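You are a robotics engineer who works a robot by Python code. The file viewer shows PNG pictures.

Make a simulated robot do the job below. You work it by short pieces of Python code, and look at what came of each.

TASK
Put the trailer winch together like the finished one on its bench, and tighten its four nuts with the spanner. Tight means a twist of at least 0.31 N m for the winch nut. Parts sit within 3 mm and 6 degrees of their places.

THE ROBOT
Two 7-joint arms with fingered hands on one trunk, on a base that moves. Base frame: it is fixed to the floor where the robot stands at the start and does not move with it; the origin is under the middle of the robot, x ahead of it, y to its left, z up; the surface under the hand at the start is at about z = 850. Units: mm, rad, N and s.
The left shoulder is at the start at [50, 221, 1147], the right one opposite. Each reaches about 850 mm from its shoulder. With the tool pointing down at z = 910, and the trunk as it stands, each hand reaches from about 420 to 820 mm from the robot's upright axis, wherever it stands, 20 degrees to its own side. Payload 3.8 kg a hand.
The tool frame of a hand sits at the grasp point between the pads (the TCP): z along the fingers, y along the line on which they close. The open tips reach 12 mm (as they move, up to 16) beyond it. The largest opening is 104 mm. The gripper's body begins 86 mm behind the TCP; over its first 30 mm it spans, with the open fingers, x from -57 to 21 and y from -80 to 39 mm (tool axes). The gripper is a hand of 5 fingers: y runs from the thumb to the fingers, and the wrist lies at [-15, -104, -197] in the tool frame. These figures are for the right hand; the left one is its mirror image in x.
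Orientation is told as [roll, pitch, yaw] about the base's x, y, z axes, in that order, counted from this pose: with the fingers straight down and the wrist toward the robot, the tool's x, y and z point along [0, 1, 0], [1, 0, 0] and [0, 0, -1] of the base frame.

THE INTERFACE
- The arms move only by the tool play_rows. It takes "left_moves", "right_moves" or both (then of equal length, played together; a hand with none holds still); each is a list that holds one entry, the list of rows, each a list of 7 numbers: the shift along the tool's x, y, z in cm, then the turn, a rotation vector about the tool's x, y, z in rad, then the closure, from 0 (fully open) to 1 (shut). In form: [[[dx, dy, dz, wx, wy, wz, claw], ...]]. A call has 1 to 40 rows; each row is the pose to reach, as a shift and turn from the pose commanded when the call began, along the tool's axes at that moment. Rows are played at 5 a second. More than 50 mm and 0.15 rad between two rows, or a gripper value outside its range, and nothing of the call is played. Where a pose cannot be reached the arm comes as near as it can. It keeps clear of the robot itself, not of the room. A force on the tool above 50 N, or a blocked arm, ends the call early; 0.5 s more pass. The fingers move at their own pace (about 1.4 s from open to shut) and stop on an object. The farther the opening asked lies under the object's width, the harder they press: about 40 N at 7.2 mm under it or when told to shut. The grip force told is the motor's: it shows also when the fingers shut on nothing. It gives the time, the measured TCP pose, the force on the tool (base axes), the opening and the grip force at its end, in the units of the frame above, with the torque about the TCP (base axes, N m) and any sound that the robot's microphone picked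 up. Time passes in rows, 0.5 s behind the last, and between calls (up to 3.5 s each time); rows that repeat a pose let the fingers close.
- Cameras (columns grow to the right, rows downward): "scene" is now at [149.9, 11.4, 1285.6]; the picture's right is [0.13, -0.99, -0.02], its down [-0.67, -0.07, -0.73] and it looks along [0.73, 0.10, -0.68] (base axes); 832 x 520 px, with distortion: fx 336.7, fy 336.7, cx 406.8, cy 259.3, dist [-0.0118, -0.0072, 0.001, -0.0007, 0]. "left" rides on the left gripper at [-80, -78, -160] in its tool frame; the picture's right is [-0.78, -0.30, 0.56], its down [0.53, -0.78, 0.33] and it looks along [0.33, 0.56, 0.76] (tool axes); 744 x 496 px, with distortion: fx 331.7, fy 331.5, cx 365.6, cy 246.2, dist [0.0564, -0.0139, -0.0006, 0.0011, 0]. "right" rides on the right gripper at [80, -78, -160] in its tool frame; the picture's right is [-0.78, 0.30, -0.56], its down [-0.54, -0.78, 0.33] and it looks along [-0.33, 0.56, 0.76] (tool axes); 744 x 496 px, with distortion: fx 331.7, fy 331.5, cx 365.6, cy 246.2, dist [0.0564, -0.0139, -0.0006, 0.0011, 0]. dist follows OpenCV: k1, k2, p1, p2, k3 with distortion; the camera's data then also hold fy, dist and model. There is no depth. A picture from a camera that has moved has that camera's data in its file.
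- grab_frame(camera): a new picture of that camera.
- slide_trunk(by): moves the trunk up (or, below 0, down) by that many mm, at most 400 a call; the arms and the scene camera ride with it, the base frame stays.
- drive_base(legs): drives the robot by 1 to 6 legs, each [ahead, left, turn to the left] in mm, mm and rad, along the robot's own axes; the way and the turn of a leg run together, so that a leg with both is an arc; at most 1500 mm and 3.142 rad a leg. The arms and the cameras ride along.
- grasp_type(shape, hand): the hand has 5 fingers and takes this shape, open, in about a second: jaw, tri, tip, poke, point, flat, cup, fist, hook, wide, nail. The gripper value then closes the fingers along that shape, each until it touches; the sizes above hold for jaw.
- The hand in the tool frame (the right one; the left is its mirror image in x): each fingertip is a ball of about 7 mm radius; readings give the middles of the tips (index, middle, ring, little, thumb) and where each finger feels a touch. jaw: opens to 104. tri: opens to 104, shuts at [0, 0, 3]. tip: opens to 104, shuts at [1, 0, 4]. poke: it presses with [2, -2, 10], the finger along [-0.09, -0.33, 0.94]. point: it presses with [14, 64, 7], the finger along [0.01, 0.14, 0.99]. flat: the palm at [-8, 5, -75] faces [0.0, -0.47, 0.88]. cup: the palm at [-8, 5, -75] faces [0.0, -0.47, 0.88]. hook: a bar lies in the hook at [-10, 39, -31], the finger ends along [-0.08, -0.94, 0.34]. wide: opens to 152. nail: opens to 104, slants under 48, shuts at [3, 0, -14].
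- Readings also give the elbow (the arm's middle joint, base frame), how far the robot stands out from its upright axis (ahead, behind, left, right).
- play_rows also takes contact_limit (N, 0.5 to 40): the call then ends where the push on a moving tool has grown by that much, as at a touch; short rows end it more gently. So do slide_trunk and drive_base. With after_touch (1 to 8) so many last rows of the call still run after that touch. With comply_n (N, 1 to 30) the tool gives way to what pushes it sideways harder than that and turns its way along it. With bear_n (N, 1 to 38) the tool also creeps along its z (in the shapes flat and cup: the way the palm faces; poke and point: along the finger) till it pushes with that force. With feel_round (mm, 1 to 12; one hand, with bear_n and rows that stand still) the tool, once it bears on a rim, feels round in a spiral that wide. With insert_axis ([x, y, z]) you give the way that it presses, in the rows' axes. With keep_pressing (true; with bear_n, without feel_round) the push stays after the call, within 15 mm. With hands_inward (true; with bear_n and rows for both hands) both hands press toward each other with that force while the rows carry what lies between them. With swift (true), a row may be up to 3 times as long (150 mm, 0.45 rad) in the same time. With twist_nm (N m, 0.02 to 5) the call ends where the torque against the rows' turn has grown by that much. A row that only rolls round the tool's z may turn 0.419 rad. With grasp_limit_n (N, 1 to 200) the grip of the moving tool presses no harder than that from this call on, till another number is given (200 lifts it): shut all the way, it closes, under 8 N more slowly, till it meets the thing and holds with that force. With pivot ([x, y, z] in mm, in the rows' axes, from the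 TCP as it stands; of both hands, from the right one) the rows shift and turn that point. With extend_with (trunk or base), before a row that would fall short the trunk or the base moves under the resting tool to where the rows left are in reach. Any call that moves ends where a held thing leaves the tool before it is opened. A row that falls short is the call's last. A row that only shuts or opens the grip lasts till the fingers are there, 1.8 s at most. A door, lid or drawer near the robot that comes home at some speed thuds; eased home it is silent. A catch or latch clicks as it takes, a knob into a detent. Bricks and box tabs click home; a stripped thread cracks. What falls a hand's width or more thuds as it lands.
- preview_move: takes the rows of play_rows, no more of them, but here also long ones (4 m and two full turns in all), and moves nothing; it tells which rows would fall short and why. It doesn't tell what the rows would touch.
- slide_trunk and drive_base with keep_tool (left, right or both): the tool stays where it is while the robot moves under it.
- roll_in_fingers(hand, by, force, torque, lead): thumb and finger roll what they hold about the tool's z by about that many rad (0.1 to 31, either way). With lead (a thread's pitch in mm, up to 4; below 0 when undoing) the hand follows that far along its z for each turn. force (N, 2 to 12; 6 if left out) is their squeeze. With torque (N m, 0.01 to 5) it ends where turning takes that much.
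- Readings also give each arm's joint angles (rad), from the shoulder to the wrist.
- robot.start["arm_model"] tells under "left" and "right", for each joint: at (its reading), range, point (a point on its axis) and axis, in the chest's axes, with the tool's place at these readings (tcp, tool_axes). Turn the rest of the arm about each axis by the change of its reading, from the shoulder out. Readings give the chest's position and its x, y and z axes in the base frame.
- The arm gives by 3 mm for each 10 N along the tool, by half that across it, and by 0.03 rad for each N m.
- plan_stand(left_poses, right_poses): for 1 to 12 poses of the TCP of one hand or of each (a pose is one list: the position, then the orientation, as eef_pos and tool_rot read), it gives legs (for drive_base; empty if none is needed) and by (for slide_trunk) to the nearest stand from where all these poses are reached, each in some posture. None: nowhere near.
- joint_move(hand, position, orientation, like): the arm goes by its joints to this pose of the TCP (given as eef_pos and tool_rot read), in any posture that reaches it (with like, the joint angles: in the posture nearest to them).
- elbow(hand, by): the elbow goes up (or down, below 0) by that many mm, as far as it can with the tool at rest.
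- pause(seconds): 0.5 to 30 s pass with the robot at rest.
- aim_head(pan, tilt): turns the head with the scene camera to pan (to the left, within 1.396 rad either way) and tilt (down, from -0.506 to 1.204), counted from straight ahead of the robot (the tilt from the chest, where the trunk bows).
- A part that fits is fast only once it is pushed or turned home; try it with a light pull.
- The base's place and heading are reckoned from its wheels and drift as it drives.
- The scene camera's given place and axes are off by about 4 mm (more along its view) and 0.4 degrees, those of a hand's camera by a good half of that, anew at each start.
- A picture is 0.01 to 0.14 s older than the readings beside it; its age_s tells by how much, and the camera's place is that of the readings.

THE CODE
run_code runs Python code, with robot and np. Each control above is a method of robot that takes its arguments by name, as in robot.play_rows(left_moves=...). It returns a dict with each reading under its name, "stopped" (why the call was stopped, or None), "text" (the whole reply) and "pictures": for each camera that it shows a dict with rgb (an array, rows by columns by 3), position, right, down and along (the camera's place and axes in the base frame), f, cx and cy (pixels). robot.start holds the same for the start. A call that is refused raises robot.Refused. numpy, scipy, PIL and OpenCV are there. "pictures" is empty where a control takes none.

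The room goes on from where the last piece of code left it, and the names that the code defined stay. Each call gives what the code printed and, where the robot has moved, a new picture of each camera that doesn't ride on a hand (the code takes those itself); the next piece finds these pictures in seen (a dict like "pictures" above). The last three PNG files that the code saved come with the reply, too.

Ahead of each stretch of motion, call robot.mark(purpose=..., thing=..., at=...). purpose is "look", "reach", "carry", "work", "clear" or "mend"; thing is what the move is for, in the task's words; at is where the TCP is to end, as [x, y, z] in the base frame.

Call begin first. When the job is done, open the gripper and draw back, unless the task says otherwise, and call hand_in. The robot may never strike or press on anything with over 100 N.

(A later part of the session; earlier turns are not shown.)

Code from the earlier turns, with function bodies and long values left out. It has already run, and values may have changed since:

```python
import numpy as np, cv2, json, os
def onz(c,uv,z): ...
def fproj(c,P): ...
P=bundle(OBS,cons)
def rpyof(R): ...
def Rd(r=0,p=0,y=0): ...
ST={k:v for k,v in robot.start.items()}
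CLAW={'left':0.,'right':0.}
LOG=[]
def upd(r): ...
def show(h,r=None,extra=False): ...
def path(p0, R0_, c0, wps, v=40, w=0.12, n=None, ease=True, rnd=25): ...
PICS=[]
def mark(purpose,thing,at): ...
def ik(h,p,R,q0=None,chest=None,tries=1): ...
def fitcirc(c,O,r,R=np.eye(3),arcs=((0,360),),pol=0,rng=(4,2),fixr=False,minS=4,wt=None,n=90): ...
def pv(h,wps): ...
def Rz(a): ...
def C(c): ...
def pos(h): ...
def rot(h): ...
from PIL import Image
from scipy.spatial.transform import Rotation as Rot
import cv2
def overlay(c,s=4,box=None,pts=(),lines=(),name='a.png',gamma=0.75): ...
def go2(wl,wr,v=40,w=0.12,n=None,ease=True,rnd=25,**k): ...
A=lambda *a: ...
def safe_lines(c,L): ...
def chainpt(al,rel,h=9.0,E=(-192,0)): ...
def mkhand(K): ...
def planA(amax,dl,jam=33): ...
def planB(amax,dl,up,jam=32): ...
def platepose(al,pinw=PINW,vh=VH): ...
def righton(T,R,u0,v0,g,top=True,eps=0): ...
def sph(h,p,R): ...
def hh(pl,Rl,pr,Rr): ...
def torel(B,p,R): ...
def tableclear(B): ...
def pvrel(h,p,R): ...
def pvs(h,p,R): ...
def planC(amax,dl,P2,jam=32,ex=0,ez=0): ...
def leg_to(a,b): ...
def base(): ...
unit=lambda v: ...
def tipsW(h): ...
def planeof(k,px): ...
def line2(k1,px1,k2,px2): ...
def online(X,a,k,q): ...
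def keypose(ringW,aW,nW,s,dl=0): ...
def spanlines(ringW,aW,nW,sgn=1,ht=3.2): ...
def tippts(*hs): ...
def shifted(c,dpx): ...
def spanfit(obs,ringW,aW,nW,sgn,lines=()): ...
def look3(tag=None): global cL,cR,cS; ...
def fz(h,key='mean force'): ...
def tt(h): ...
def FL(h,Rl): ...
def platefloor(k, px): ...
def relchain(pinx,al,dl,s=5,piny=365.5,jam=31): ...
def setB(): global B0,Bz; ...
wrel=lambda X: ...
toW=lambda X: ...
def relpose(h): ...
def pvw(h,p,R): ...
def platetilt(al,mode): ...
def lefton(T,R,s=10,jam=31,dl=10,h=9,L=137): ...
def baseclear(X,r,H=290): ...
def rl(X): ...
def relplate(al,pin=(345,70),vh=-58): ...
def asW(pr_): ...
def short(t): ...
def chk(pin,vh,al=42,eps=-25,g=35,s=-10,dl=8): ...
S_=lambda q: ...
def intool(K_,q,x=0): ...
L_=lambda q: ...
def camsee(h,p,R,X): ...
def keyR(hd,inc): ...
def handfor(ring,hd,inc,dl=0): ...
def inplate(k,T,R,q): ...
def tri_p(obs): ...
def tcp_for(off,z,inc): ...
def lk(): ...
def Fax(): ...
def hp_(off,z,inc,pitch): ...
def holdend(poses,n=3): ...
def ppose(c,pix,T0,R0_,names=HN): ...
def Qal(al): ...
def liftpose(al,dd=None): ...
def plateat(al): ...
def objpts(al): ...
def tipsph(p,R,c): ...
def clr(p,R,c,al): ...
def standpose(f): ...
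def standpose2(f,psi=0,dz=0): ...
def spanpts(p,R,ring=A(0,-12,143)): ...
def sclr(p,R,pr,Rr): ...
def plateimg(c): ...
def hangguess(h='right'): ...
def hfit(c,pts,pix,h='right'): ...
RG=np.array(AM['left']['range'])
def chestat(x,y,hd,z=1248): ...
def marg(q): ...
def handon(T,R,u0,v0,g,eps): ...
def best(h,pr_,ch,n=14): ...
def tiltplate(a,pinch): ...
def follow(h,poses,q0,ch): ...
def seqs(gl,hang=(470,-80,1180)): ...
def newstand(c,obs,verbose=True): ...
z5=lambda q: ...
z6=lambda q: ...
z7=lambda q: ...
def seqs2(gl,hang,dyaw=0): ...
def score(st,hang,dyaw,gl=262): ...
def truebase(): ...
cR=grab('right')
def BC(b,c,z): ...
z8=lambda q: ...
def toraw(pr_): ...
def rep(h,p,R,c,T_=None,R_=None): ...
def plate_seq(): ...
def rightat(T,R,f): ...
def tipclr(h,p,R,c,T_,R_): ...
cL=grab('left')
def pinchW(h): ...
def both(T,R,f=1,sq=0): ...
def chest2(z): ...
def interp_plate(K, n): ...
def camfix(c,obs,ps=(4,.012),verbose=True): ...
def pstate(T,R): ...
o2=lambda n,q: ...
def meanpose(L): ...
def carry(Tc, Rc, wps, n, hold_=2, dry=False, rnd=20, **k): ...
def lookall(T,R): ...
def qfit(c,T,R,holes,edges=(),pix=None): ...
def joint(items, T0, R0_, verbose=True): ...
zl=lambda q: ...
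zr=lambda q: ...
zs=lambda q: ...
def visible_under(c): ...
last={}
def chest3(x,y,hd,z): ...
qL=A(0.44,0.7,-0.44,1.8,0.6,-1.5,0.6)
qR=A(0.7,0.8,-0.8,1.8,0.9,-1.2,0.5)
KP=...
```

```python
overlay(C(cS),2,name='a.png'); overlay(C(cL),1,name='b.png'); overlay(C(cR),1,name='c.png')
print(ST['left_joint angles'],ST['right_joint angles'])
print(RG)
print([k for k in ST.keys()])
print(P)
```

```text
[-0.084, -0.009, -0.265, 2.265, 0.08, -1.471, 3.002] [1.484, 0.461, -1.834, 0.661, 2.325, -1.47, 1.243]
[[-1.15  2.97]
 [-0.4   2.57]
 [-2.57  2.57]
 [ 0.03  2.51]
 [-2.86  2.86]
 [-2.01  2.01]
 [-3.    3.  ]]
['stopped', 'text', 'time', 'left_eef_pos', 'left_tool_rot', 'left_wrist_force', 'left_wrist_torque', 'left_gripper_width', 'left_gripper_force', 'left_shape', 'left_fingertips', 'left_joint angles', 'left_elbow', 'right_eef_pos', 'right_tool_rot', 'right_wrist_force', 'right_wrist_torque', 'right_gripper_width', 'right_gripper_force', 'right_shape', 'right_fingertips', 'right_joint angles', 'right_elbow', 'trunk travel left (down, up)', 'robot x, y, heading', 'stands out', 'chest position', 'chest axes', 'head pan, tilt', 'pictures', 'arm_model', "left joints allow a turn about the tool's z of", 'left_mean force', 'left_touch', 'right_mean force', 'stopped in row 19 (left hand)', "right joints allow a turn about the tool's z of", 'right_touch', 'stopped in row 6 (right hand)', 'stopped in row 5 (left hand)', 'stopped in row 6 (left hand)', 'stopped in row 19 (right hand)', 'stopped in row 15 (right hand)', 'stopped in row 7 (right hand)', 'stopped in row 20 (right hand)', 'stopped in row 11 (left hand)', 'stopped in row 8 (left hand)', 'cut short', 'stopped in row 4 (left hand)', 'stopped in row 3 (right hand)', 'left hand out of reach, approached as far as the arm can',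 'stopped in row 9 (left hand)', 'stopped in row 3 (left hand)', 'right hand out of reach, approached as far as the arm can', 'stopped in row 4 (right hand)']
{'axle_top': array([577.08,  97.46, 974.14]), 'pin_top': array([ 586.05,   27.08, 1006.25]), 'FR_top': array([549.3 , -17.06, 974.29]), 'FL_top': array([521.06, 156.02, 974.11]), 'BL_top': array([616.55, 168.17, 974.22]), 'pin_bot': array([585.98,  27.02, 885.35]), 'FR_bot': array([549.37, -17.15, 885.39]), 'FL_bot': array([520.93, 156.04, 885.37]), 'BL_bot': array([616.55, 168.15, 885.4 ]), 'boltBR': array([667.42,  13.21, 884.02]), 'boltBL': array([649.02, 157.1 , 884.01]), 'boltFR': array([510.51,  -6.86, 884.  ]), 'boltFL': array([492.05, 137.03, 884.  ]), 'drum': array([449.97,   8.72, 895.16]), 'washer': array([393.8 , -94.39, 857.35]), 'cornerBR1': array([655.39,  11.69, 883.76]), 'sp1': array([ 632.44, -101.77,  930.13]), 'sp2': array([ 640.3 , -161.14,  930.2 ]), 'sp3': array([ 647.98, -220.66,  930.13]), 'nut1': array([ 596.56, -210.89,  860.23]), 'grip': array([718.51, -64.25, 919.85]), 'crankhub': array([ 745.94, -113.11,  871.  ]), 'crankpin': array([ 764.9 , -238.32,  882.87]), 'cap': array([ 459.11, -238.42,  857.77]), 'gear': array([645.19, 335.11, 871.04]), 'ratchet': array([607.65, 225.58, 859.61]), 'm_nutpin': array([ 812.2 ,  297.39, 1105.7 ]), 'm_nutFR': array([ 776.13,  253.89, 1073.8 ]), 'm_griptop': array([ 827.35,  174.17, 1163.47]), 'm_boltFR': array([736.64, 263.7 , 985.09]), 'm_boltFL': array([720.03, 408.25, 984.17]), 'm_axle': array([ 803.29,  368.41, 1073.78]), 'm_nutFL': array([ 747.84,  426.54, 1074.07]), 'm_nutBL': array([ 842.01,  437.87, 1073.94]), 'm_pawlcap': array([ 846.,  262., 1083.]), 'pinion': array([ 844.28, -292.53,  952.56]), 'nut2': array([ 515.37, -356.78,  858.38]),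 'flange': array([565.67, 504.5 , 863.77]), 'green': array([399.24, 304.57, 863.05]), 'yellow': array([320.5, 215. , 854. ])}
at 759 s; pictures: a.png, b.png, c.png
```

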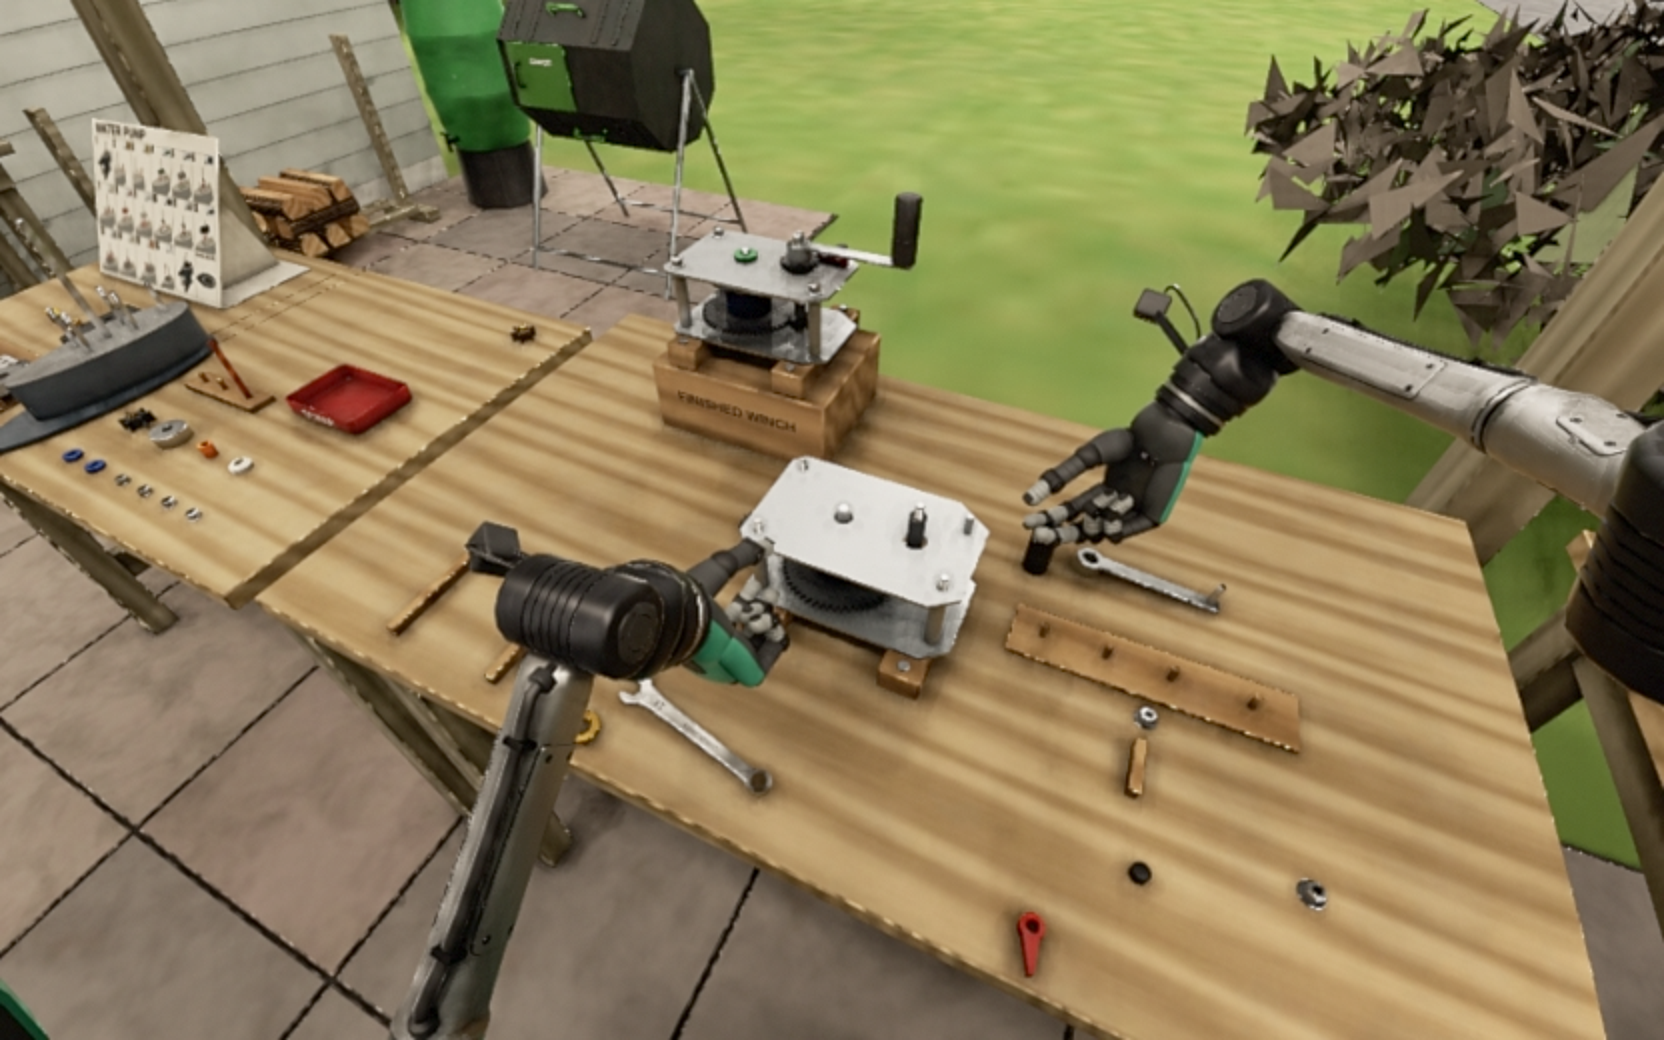

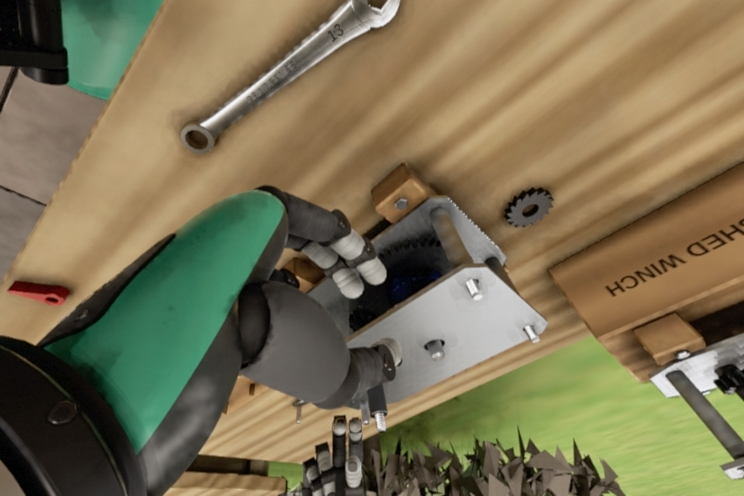

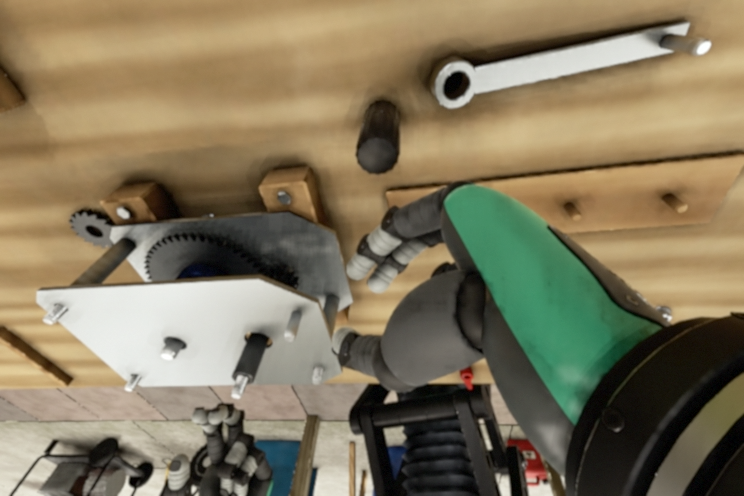

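```python
overlay(C(cR),6,box=(100,170,330,290),name='a.png',gamma=.6)
print(onz(C(cR),(212,215),852),onz(C(cR),(212,215),858))
pl,pr=pos('left'),pos('right')
print(short(pv('left',[(pl+A(-20,10,60),Rd(5,70,175)),(pl+A(-40,50,110),Rd(0,40,120)),(A(400,240,1080),Rd(0,10,60)),(A(390,280,1060),Rd(0,0,20))])))
print(short(pv('right',[(pr+A(0,-20,60),Rd(-3,60,-43)),(pr+A(-60,-60,100),Rd(0,30,-20)),(A(520,-170,1060),Rd(0,0,10))])))
```

```text
[628.68 100.7  852.  ] [632.81  96.58 858.  ]
every row is in reach
every row is in reach
at 759 s; pictures: scene, a.png
```

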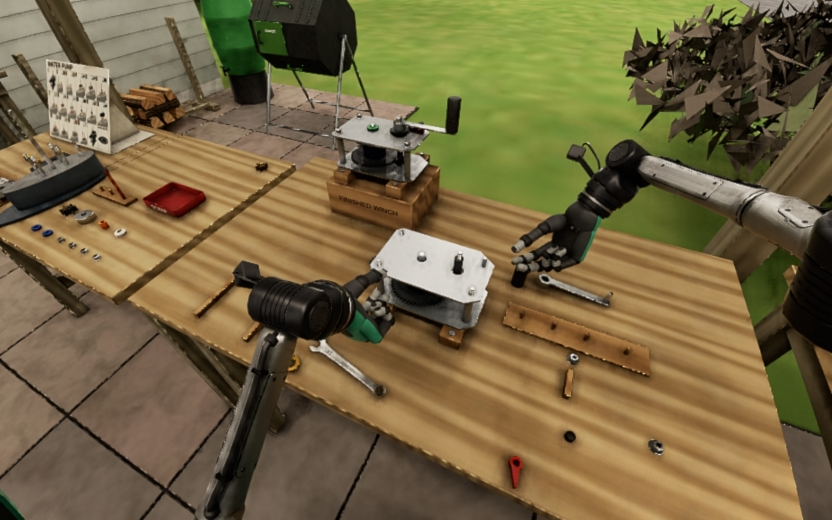

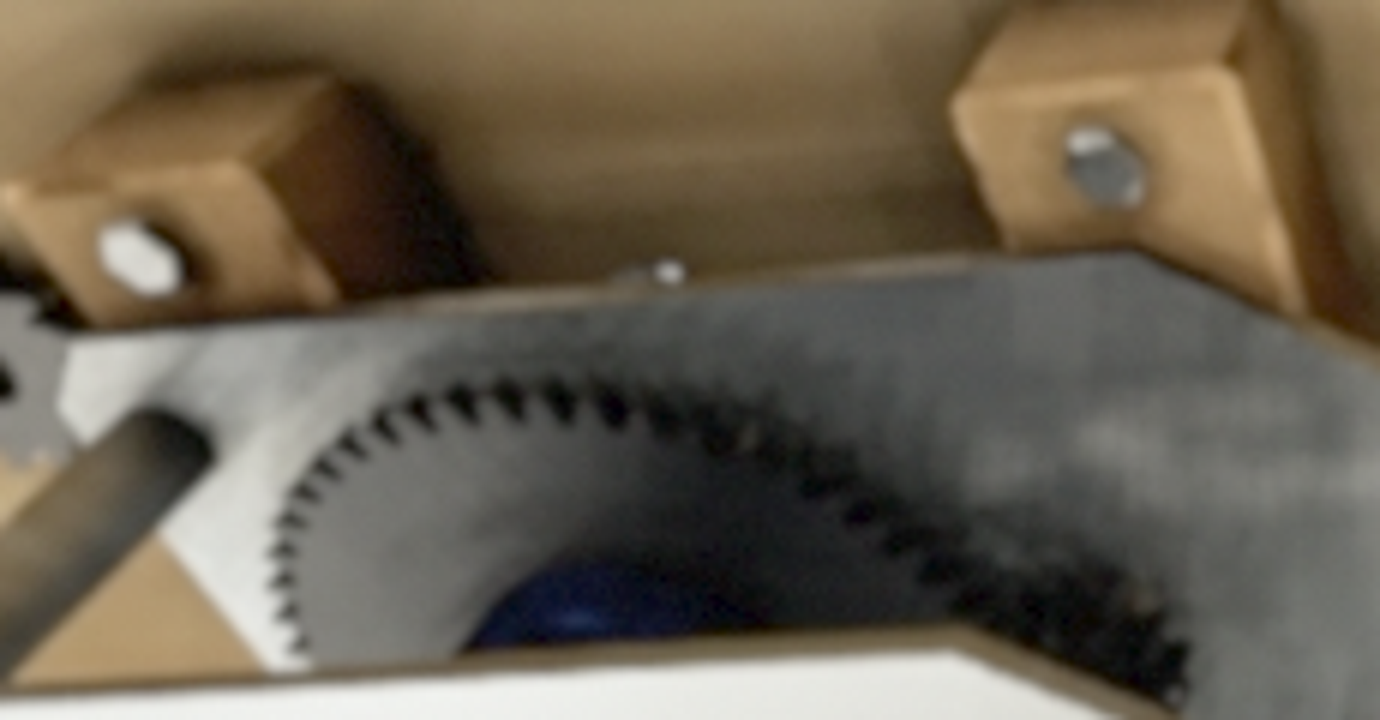

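```python
print(ST['stands out'],ST['chest position'],truebase())
tb=truebase()
def best(h,p,R,ch,tries=8):
    o=ik(h,np.array(p,float),R,chest=ch,tries=tries); o=[x for x in o if x[0]<2]
    if not o: return None
    return max(o,key=lambda x:marg(x[1]).min())[1]
ch=chest3(tb[0],tb[1],tb[2],1271)
for nm,p in [('green',(400,305,845)),('yellow',(320,215,845)),('ratchet',(607,225,845)),('axle',(577,97,960)),('post',(586,27,1010))]:
    s=''
    for y in (-40,-15,7,30,55,80):
        q=best('left',p,Rd(0,0,y),ch,5); s+=' %d:%s'%(y,'--' if q is None else '%.2f'%marg(q).min())
    print(nm,s)
```

```text
[652.0, 368.0, 336.0, 389.0] [88.5, -172.3, 1275.0] [  89.24 -163.83   25.65]
green  -40:0.71 -15:0.36 7:0.78 30:0.69 55:0.70 80:0.62
yellow  -40:0.59 -15:0.24 7:0.36 30:0.31 55:0.33 80:0.41
ratchet  -40:-- -15:0.43 7:0.71 30:0.68 55:0.68 80:0.43
axle  -40:0.38 -15:0.26 7:0.72 30:0.80 55:0.49 80:0.26
post  -40:0.18 -15:0.34 7:0.62 30:0.50 55:0.40 80:0.24
at 759 s; pictures: none, as the robot has not moved
```

```python
for i,nm in((0,'a.png'),(84,'b.png')):
    c=PICS[i]; px=fproj(C(c),A(810,330,1075))[0]; print(i,c['cam'],px,C(c)['position'])
    d=np.linalg.norm(C(c)['position']-A(810,330,1075)); h=int(150*c['f']/d)
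    x0,y0=max(0,int(px[0]-h)),max(0,int(px[1]-h*.7)); overlay(C(c),max(2,int(600/h)),box=(x0,y0,min(c['rgb'].shape[1],x0+2*h),min(c['rgb'].shape[0],y0+int(1.4*h))),name=nm)
# best pictures of the green collar
L=[]
for i,c in enumerate(PICS):
    try:
        cc=C(c); X=A(400,305,858); px=fproj(cc,X)[0]; d=np.linalg.norm(cc['position']-X)
        if (X-cc['position'])@cc['along']>0 and 20<px[0]<c['rgb'].shape[1]-20 and 20<px[1]<c['rgb'].shape[0]-20:
            pa=c['rgb'][int(px[1])-10:int(px[1])+10,int(px[0])-10:int(px[0])+10].astype(int)
            g=((pa[...,1]-pa[...,0]>25)&(pa[...,1]-pa[...,2]>15)).sum()
            if g>30: L.append((round(d),i,c['cam'],g))
    except Exception as e: pass
print(sorted(L)[:20])
```

```text
0 left [539.4  317.09] [ 576.67  314.7  1290.33]
84 left [149.43 172.95] [ 479.69   70.93 1193.36]
[(207, 139, 'left', np.int64(108)), (212, 138, 'left', np.int64(110)), (219, 166, 'right', np.int64(62)), (221, 140, 'left', np.int64(123)), (222, 137, 'left', np.int64(132)), (225, 173, 'right', np.int64(181)), (226, 133, 'left', np.int64(97)), (226, 134, 'left', np.int64(94)), (226, 135, 'left', np.int64(90)), (226, 136, 'left', np.int64(99)), (236, 168, 'right', np.int64(166)), (236, 170, 'right', np.int64(144)), (237, 164, 'right', np.int64(90)), (243, 142, 'left', np.int64(117)), (251, 401, 'left', np.int64(400)), (259, 161, 'right', np.int64(212)), (264, 225, 'left', np.int64(228)), (276, 216, 'left', np.int64(184)), (284, 236, 'left', np.int64(206)), (284, 237, 'left', np.int64(227))]
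at 759 s; pictures: a.png, b.png
```

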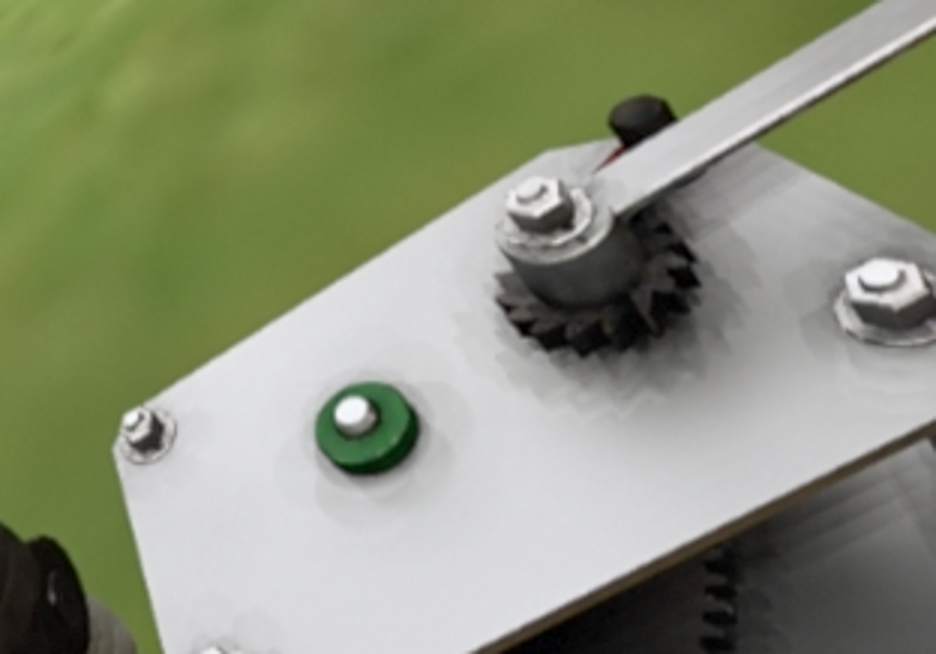

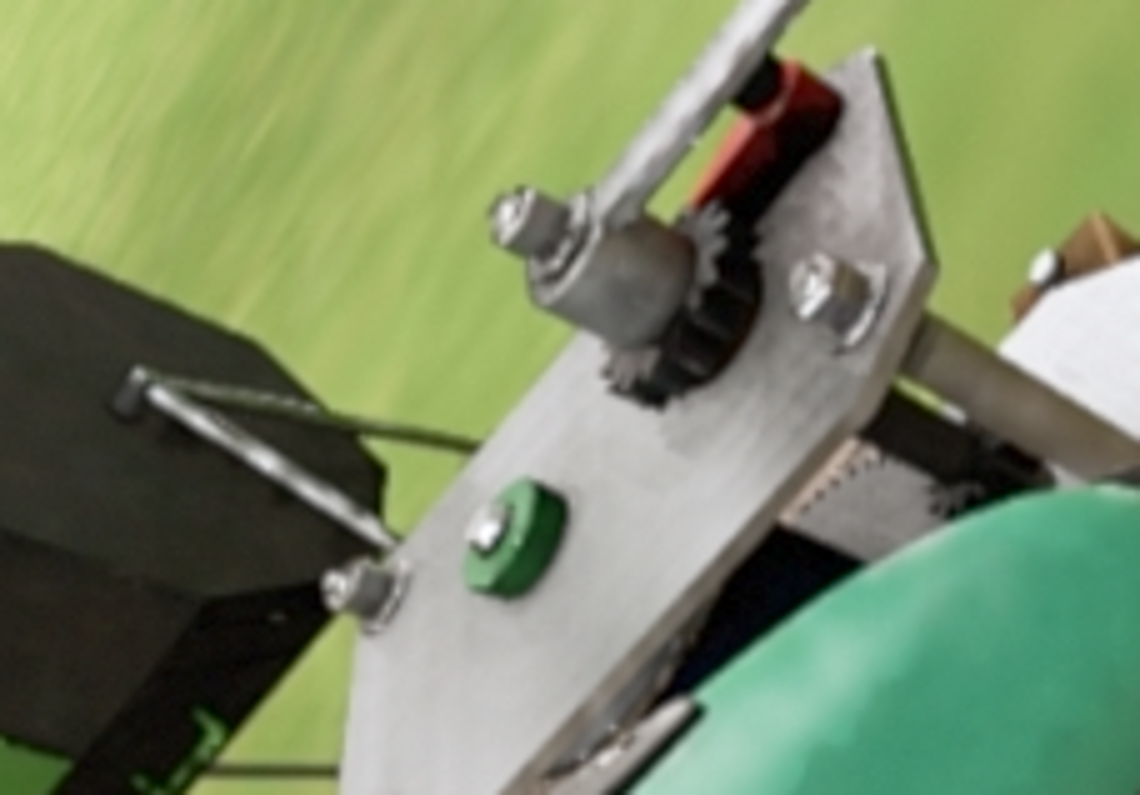

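```python
def crop(c,X,half=45,W=420,lines=(),pts=(),gamma=.75):
    cc=C(c); px=fproj(cc,A(*X))[0]; d=np.linalg.norm(cc['position']-A(*X)); h=max(8,int(half*c['f']/d))
    H_,W_=c['rgb'].shape[:2]
    x0,y0=int(np.clip(px[0]-h,0,W_-2*h)),int(np.clip(px[1]-h,0,H_-2*h)); s=max(2,int(round(W/(2*h))))
    im=overlay(cc,s,box=(x0,y0,x0+2*h,y0+2*h),pts=pts,lines=lines,name=None,gamma=gamma)
    k=W/im.shape[0]; im=cv2.resize(im,(W,W),interpolation=cv2.INTER_CUBIC)
    cv2.putText(im,'%s %s x0=%d y0=%d s=%.2f'%(c.get('id'),c['cam'][0],x0,y0,s*k),(3,14),cv2.FONT_HERSHEY_SIMPLEX,.45,(0,0,255),1)
    return im
def sheet(ims,name='a.png',nc=3):
    ims=list(ims)
    while len(ims)%nc: ims.append(np.zeros_like(ims[0]))
    Image.fromarray(np.vstack([np.hstack(ims[i:i+nc]) for i in range(0,len(ims),nc)])).save(name)
def ring(O,r,n=48): t=np.linspace(0,2*np.pi,n); return np.array(O,float)+r*np.stack([np.cos(t),np.sin(t),0*t],1)
sheet([crop(PICS[i],(400,305,858),lines=[(ring((400,305,858),14),(255,0,0))]) for i in (401,225,173,161,236,216)],'a.png')
def seen_in(X,test,n=12,minpx=20,start=0):
    L=[]
    for i,c in enumerate(PICS):
        if i<start: continue
        cc=C(c); X=A(*X); px=fproj(cc,X)[0]; d=np.linalg.norm(cc['position']-X)
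        if (X-cc['position'])@cc['along']>0.5*d and 20<px[0]<c['rgb'].shape[1]-20 and 20<px[1]<c['rgb'].shape[0]-20:
            pa=c['rgb'][int(px[1])-14:int(px[1])+14,int(px[0])-14:int(px[0])+14].astype(int)
            if test(pa).sum()>minpx: L.append((round(d),i))
    return sorted(L)[:n]
Y=seen_in((320,215,854),lambda a:(a[...,0]-a[...,2]>110)&(a[...,2]<50),40); print(Y)
sheet([crop(PICS[i],(320.5,215,854),lines=[(ring((320.5,215,854),15),(255,0,0))]) for d,i in Y[::4][:6]],'b.png')
sheet([crop(cL,(607.6,225.6,859.6),40),crop(cR,(607.6,225.6,859.6),40),crop(PICS[0],(812,297,1075),40)],'c.png')
```

```text
[(246, 166), (268, 173), (269, 168), (269, 170), (319, 154), (345, 196), (365, 225), (366, 193), (373, 216), (381, 223), (385, 214), (398, 210), (399, 220), (409, 202), (412, 212), (413, 198), (448, 206), (453, 200), (471, 208), (501, 26), (503, 17), (505, 5), (505, 8), (560, 175), (576, 171), (576, 174), (577, 157), (577, 162), (578, 194), (578, 197), (578, 201), (578, 211), (578, 213), (578, 215), (578, 217), (578, 219), (578, 222), (579, 185), (579, 192), (579, 199)]
at 759 s; pictures: a.png, b.png, c.png
```

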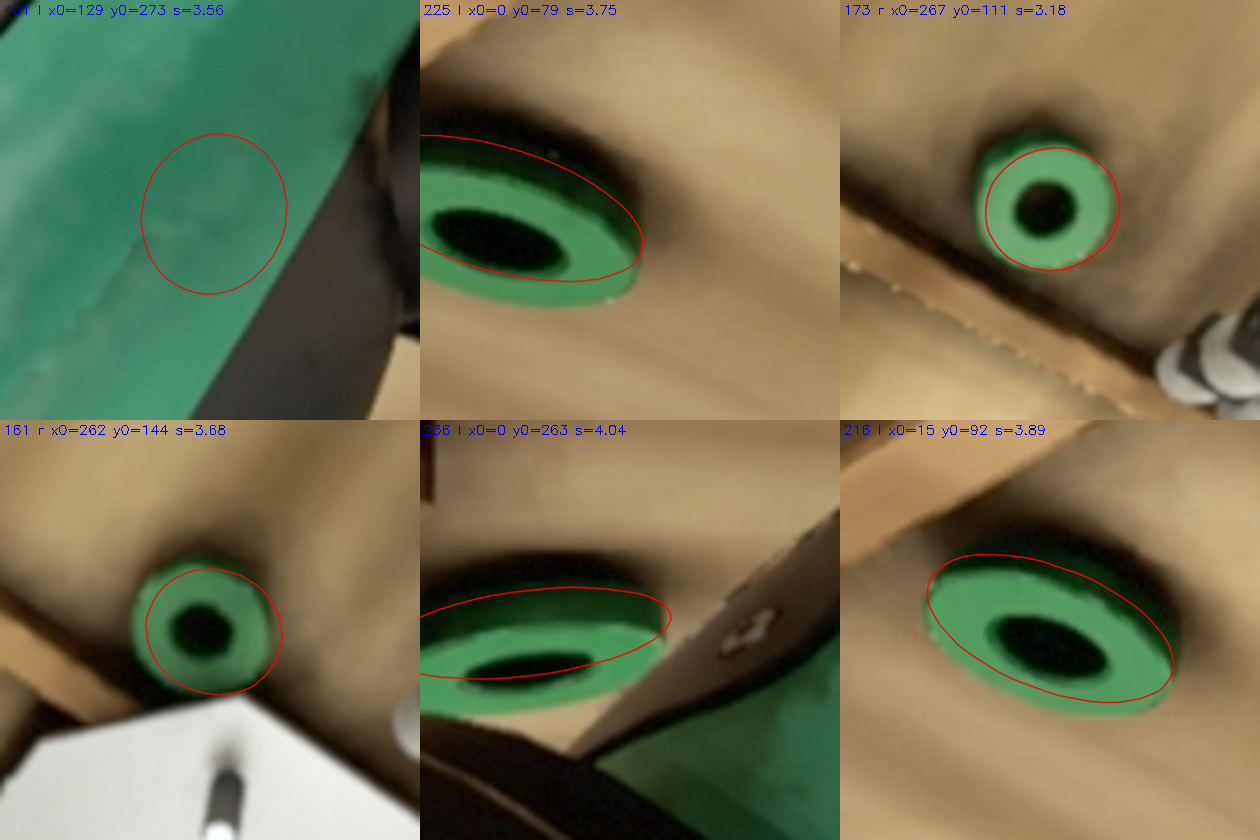

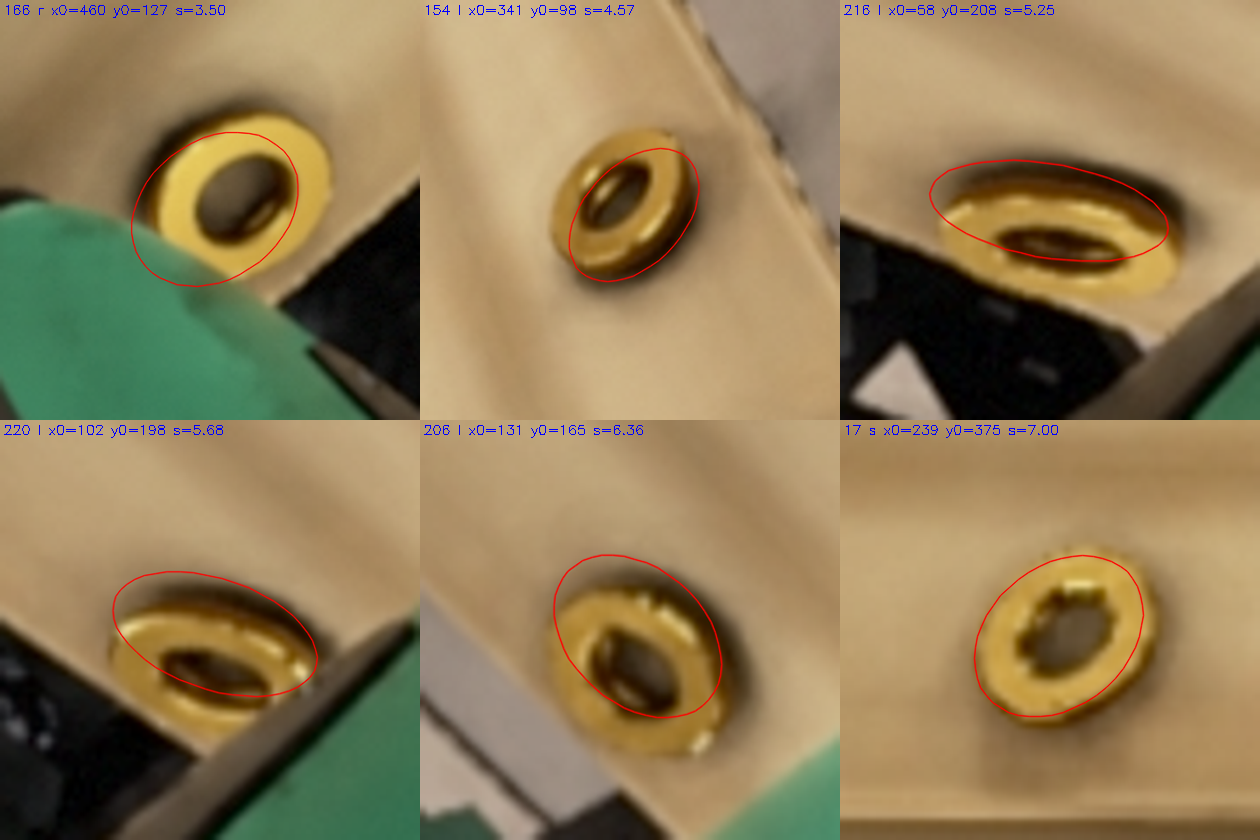

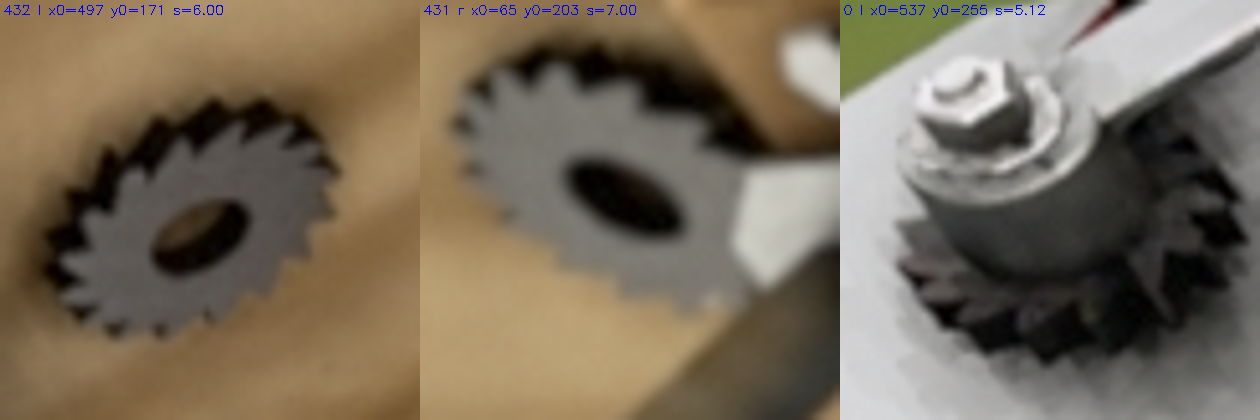

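```python
def topv(c,O,half=35,W=420,gamma=.6,lines=()):
    """top view: up = +x, left = +y"""
    cc=C(c); g=(np.arange(W)+.5)/W*2*half-half; YY,XX=np.meshgrid(-g,-g)
    X=np.stack([O[0]+XX,O[1]+YY,O[2]+0*XX],-1).reshape(-1,3); px=fproj(cc,X).reshape(W,W,2).astype(np.float32)
    im=(255*(c['rgb']/255.)**gamma).astype(np.uint8); im=cv2.remap(im,px[...,0],px[...,1],cv2.INTER_CUBIC)
    for L,col in lines:
        L=np.array(L); q=np.stack([(half-(L[:,1]-O[1])),(half-(L[:,0]-O[0]))],1)*W/(2*half)-.5
        cv2.polylines(im,[np.round(q*16).astype(np.int32)],False,col,1,cv2.LINE_AA,4)
    cv2.putText(im,'%s %s %.2fpx/mm'%(c.get('id'),c['cam'][0],W/2/half),(3,14),cv2.FONT_HERSHEY_SIMPLEX,.45,(0,0,255),1)
    return im
sheet([topv(cL,A(607.6,225.6,859.6)),topv(PICS[0],A(812.2,297.4,1075),gamma=.45),topv(PICS[84],A(812.2,297.4,1075),gamma=.45)],'a.png')
O,r,s=fitcirc(PICS[173],(400.5,305.5,859),14.5,pol=0); print(O,r,s)
for i in (173,161,216,225,236):
    print(i,C(PICS[i])['position'].round(), fitcirc(PICS[i],(401,306,860),6.2,pol=1,rng=(6,2),wt=None))
```

```text
[402.09 305.64 859.  ] 13.839564492190298 (90, 73, 0.25)
173 [ 494.  249. 1054.] (array([402.41, 305.28, 860.  ]), np.float64(6.558502417442606), (90, 90, 0.13))
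161 [ 452.  215. 1095.] (array([402.42, 305.92, 860.  ]), np.float64(6.450646324315142), (90, 86, 0.22))
216 [ 582.  401. 1042.] (array([398.29, 303.89, 860.  ]), np.float64(6.891942837367315), (90, 70, 0.22))
225 [ 578.  411. 1021.] (array([396.62, 302.97, 860.  ]), np.float64(6.30657080442488), (56, 54, 0.16))
236 [636. 404. 982.] (array([397.52, 342.75, 860.  ]), np.float64(39.810749650097804), (5, 4, 0.08))
at 759 s; pictures: a.png
```

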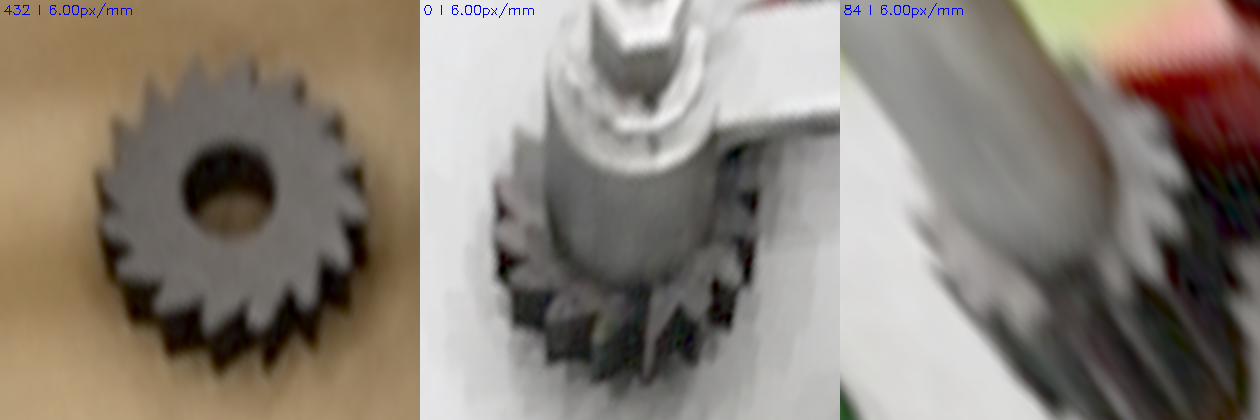

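```python
for nm,p,ys in [('pawl',(372,-183,845),(60,80,102,120,-78)),('pawlpin',(620,-6,965),(60,80,97,120)),('cap',(459,-238,845),(0,30,60,90)),('crank',(749,-135,860),(-20,8,30)),('post',(586,27,1000),(0,8,30,60,90)),('nut1',(597,-211,845),(-30,0,30,60)),('nut2',(515,-357,845),(-30,0,30,60)),('nut3',(430,-469,845),(-60,-30,0,30)),('FR',(549,-17,965),(0,30,60,90)),('FL',(521,156,965),(0,30,60,90)),('BL',(616,168,965),(0,30,60,90))]:
    s=''
    for y in ys:
        q=best('right',p,Rd(0,0,y),ch,5); s+=' %d:%s'%(y,'--' if q is None else '%.2f'%marg(q).min())
    print(nm,s)
for nm,p,y in [('pawl',(372,-183,845),102),('cap',(459,-238,845),60),('crank',(749,-135,860),8),('nut3',(430,-469,845),-30)]:
    print(nm,short(pv('right',[(A(560,-200,1060),Rd(0,0,20)),(A(*p)+A(0,0,80),Rd(0,0,y)),(A(*p),Rd(0,0,y))])))
for nm,p,y in [('green',(402,305,845),7),('yellow',(322,213,845),25),('ratchet',(607,225,845),30)]:
    print(nm,short(pv('left',[(pl+A(-40,50,110),Rd(0,40,120)),(A(400,240,1080),Rd(0,10,60)),(A(*p)+A(0,0,80),Rd(0,0,y)),(A(*p),Rd(0,0,y))])))
```

```text
pawl  60:0.07 80:0.13 102:0.23 120:0.32 -78:0.02
pawlpin  60:0.65 80:0.80 97:1.00 120:0.83
cap  0:0.14 30:0.14 60:0.23 90:0.38
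crank  -20:0.71 8:0.52 30:0.57
post  0:0.53 8:0.56 30:0.74 60:0.72 90:0.88
nut1  -30:0.52 0:0.52 30:0.53 60:0.59
nut2  -30:0.23 0:0.21 30:0.29 60:0.44
nut3  -60:0.11 -30:0.08 0:0.14 30:0.23
FR  0:0.55 30:0.47 60:0.58 90:0.75
FL  0:0.31 30:0.48 60:0.61 90:0.64
BL  0:0.21 30:0.44 60:0.51 90:0.43
pawl every row is in reach
cap every row is in reach
crank every row is in reach
nut3 right : row 2, 3 (row 2: joint 4 at its end (1 is at the shoulder); short by 268.0 mm and 0.75 rad; another posture of the arm reaches the last pose)
green every row is in reach
yellow every row is in reach
ratchet every row is in reach
at 759 s; pictures: scene
```

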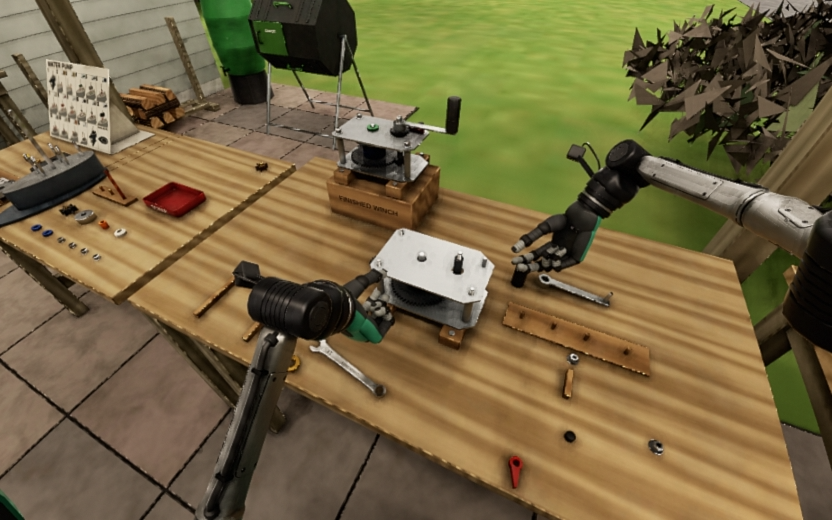

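```python
wl=[(pl+A(-25,10,45),Rd(5,72,178),.6),(pl+A(-50,70,90),Rd(0,40,120),.4),(A(400,260,1040),Rd(0,10,55),.2),(A(402,303,950),Rd(0,0,7),0)]
wr=[(pr+A(8,-25,45),Rd(-3,62,-40),.6),(pr+A(-40,-80,80),Rd(0,30,10),.3),(A(520,-190,1030),Rd(0,0,90),0)]
print(go2(wl,wr,v=40,w=.135,dry=True)[:300])
a=path(pos('left'),rot('left'),CLAW['left'],wl,40,.135); print(len(a))
b=path(pos('right'),rot('right'),CLAW['right'],wr,40,.135); print(len(b))
```

```text
every row is in reach
left fingertips at the last pose, as now bent (base frame): [[438.0, 306.0, 945.0], [435.0, 324.0, 945.0], [403.0, 336.0, 1004.0], [400.0, 347.0, 1010.0], [390.0, 309.0, 946.0]]
right fingertips at the last pose, as now bent (base frame): [[529.0, -158.0, 1025.0], [545.0, -158.
27
22
at 759 s; pictures: scene
```

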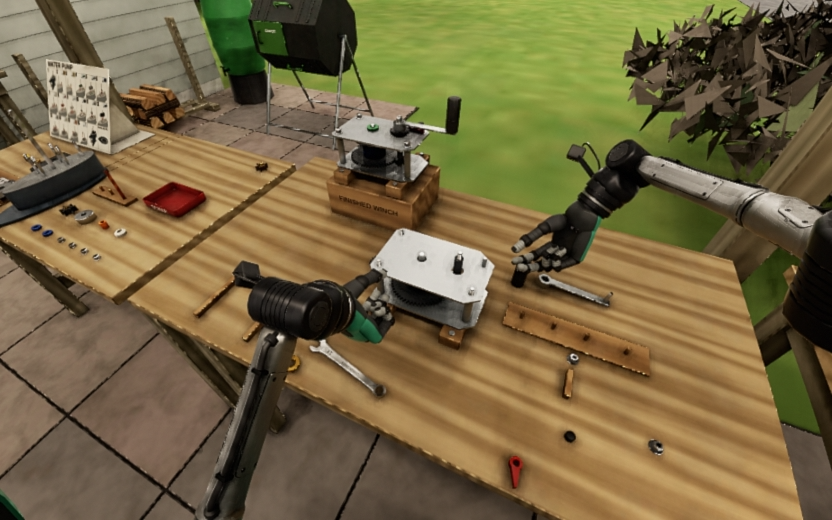

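```python
mark('reach','green collar',(402,303,950))
r=go2(wl,wr,v=40,w=.135)
for h in('left','right'):
    upd(robot.grasp_type(shape='nail',hand=h)); CLAW[h]=0
show('left',None,True); show('right',None,True)
look3(); overlay(C(cS),2,name='a.png'); overlay(C(cL),1,name='b.png'); overlay(C(cR),1,name='c.png')
```

```text
left t 764.6 pos [413.2, 312.5, 949.3] rot [-0.3 -0.2  7.8] F [0.0, 0.0, -0.3] T [0.0, -0.03, -0.01] w 96.5 g 0.1 stopped None
   | left joints allow a turn about the tool's z of: [2.967, -2.618]
   | right joints allow a turn about the tool's z of: [2.793, -2.967]
right t 764.6 pos [536.7, -180.3, 1028.7] rot [ 0.   0.5 90.8] F [-0.4, 0.1, -0.5] T [-0.03, 0.04, 0.02] w 103.8 g 0.0 stopped None
   | left joints allow a turn about the tool's z of: [2.967, -2.618]
   | right joints allow a turn about the tool's z of: [2.793, -2.967]
left t 766.4 pos [413.2, 312.2, 949.6] rot [-0.3 -0.2  7.9] F [-0.3, -0.5, 0.3] T [0.02, 0.02, 0.02] w 97.4 g 0.1 stopped None
   tips [[-0.4, 58.2, 2.6], [8.1, -2.6, -47.1], [25.3, -6.6, -55.9], [36.1, -9.2, -61.2], [0.3, -59.5, 0.7]] q [0.967, 1.292, -1.234, 1.894, 1.082, -0.745, 0.401]
right t 766.4 pos [536.6, -180.5, 1028.7] rot [ 0.   0.5 90.8] F [-0.3, 0.2, 0.2] T [-0.02, 0.04, 0.02] w 96.1 g 0.0 stopped None
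   tips [[1.3, 57.8, 2.8], [-8.4, -4.4, -44.5], [-25.2, -7.1, -54.9], [-37.1, -7.6, -62.1], [-0.4, -60.5, 2.2]] q [1.817, 1.424, -1.953, 2.178, 1.791, -0.831, -0.499]
at 766 s; pictures: scene, a.png, b.png, c.png
```

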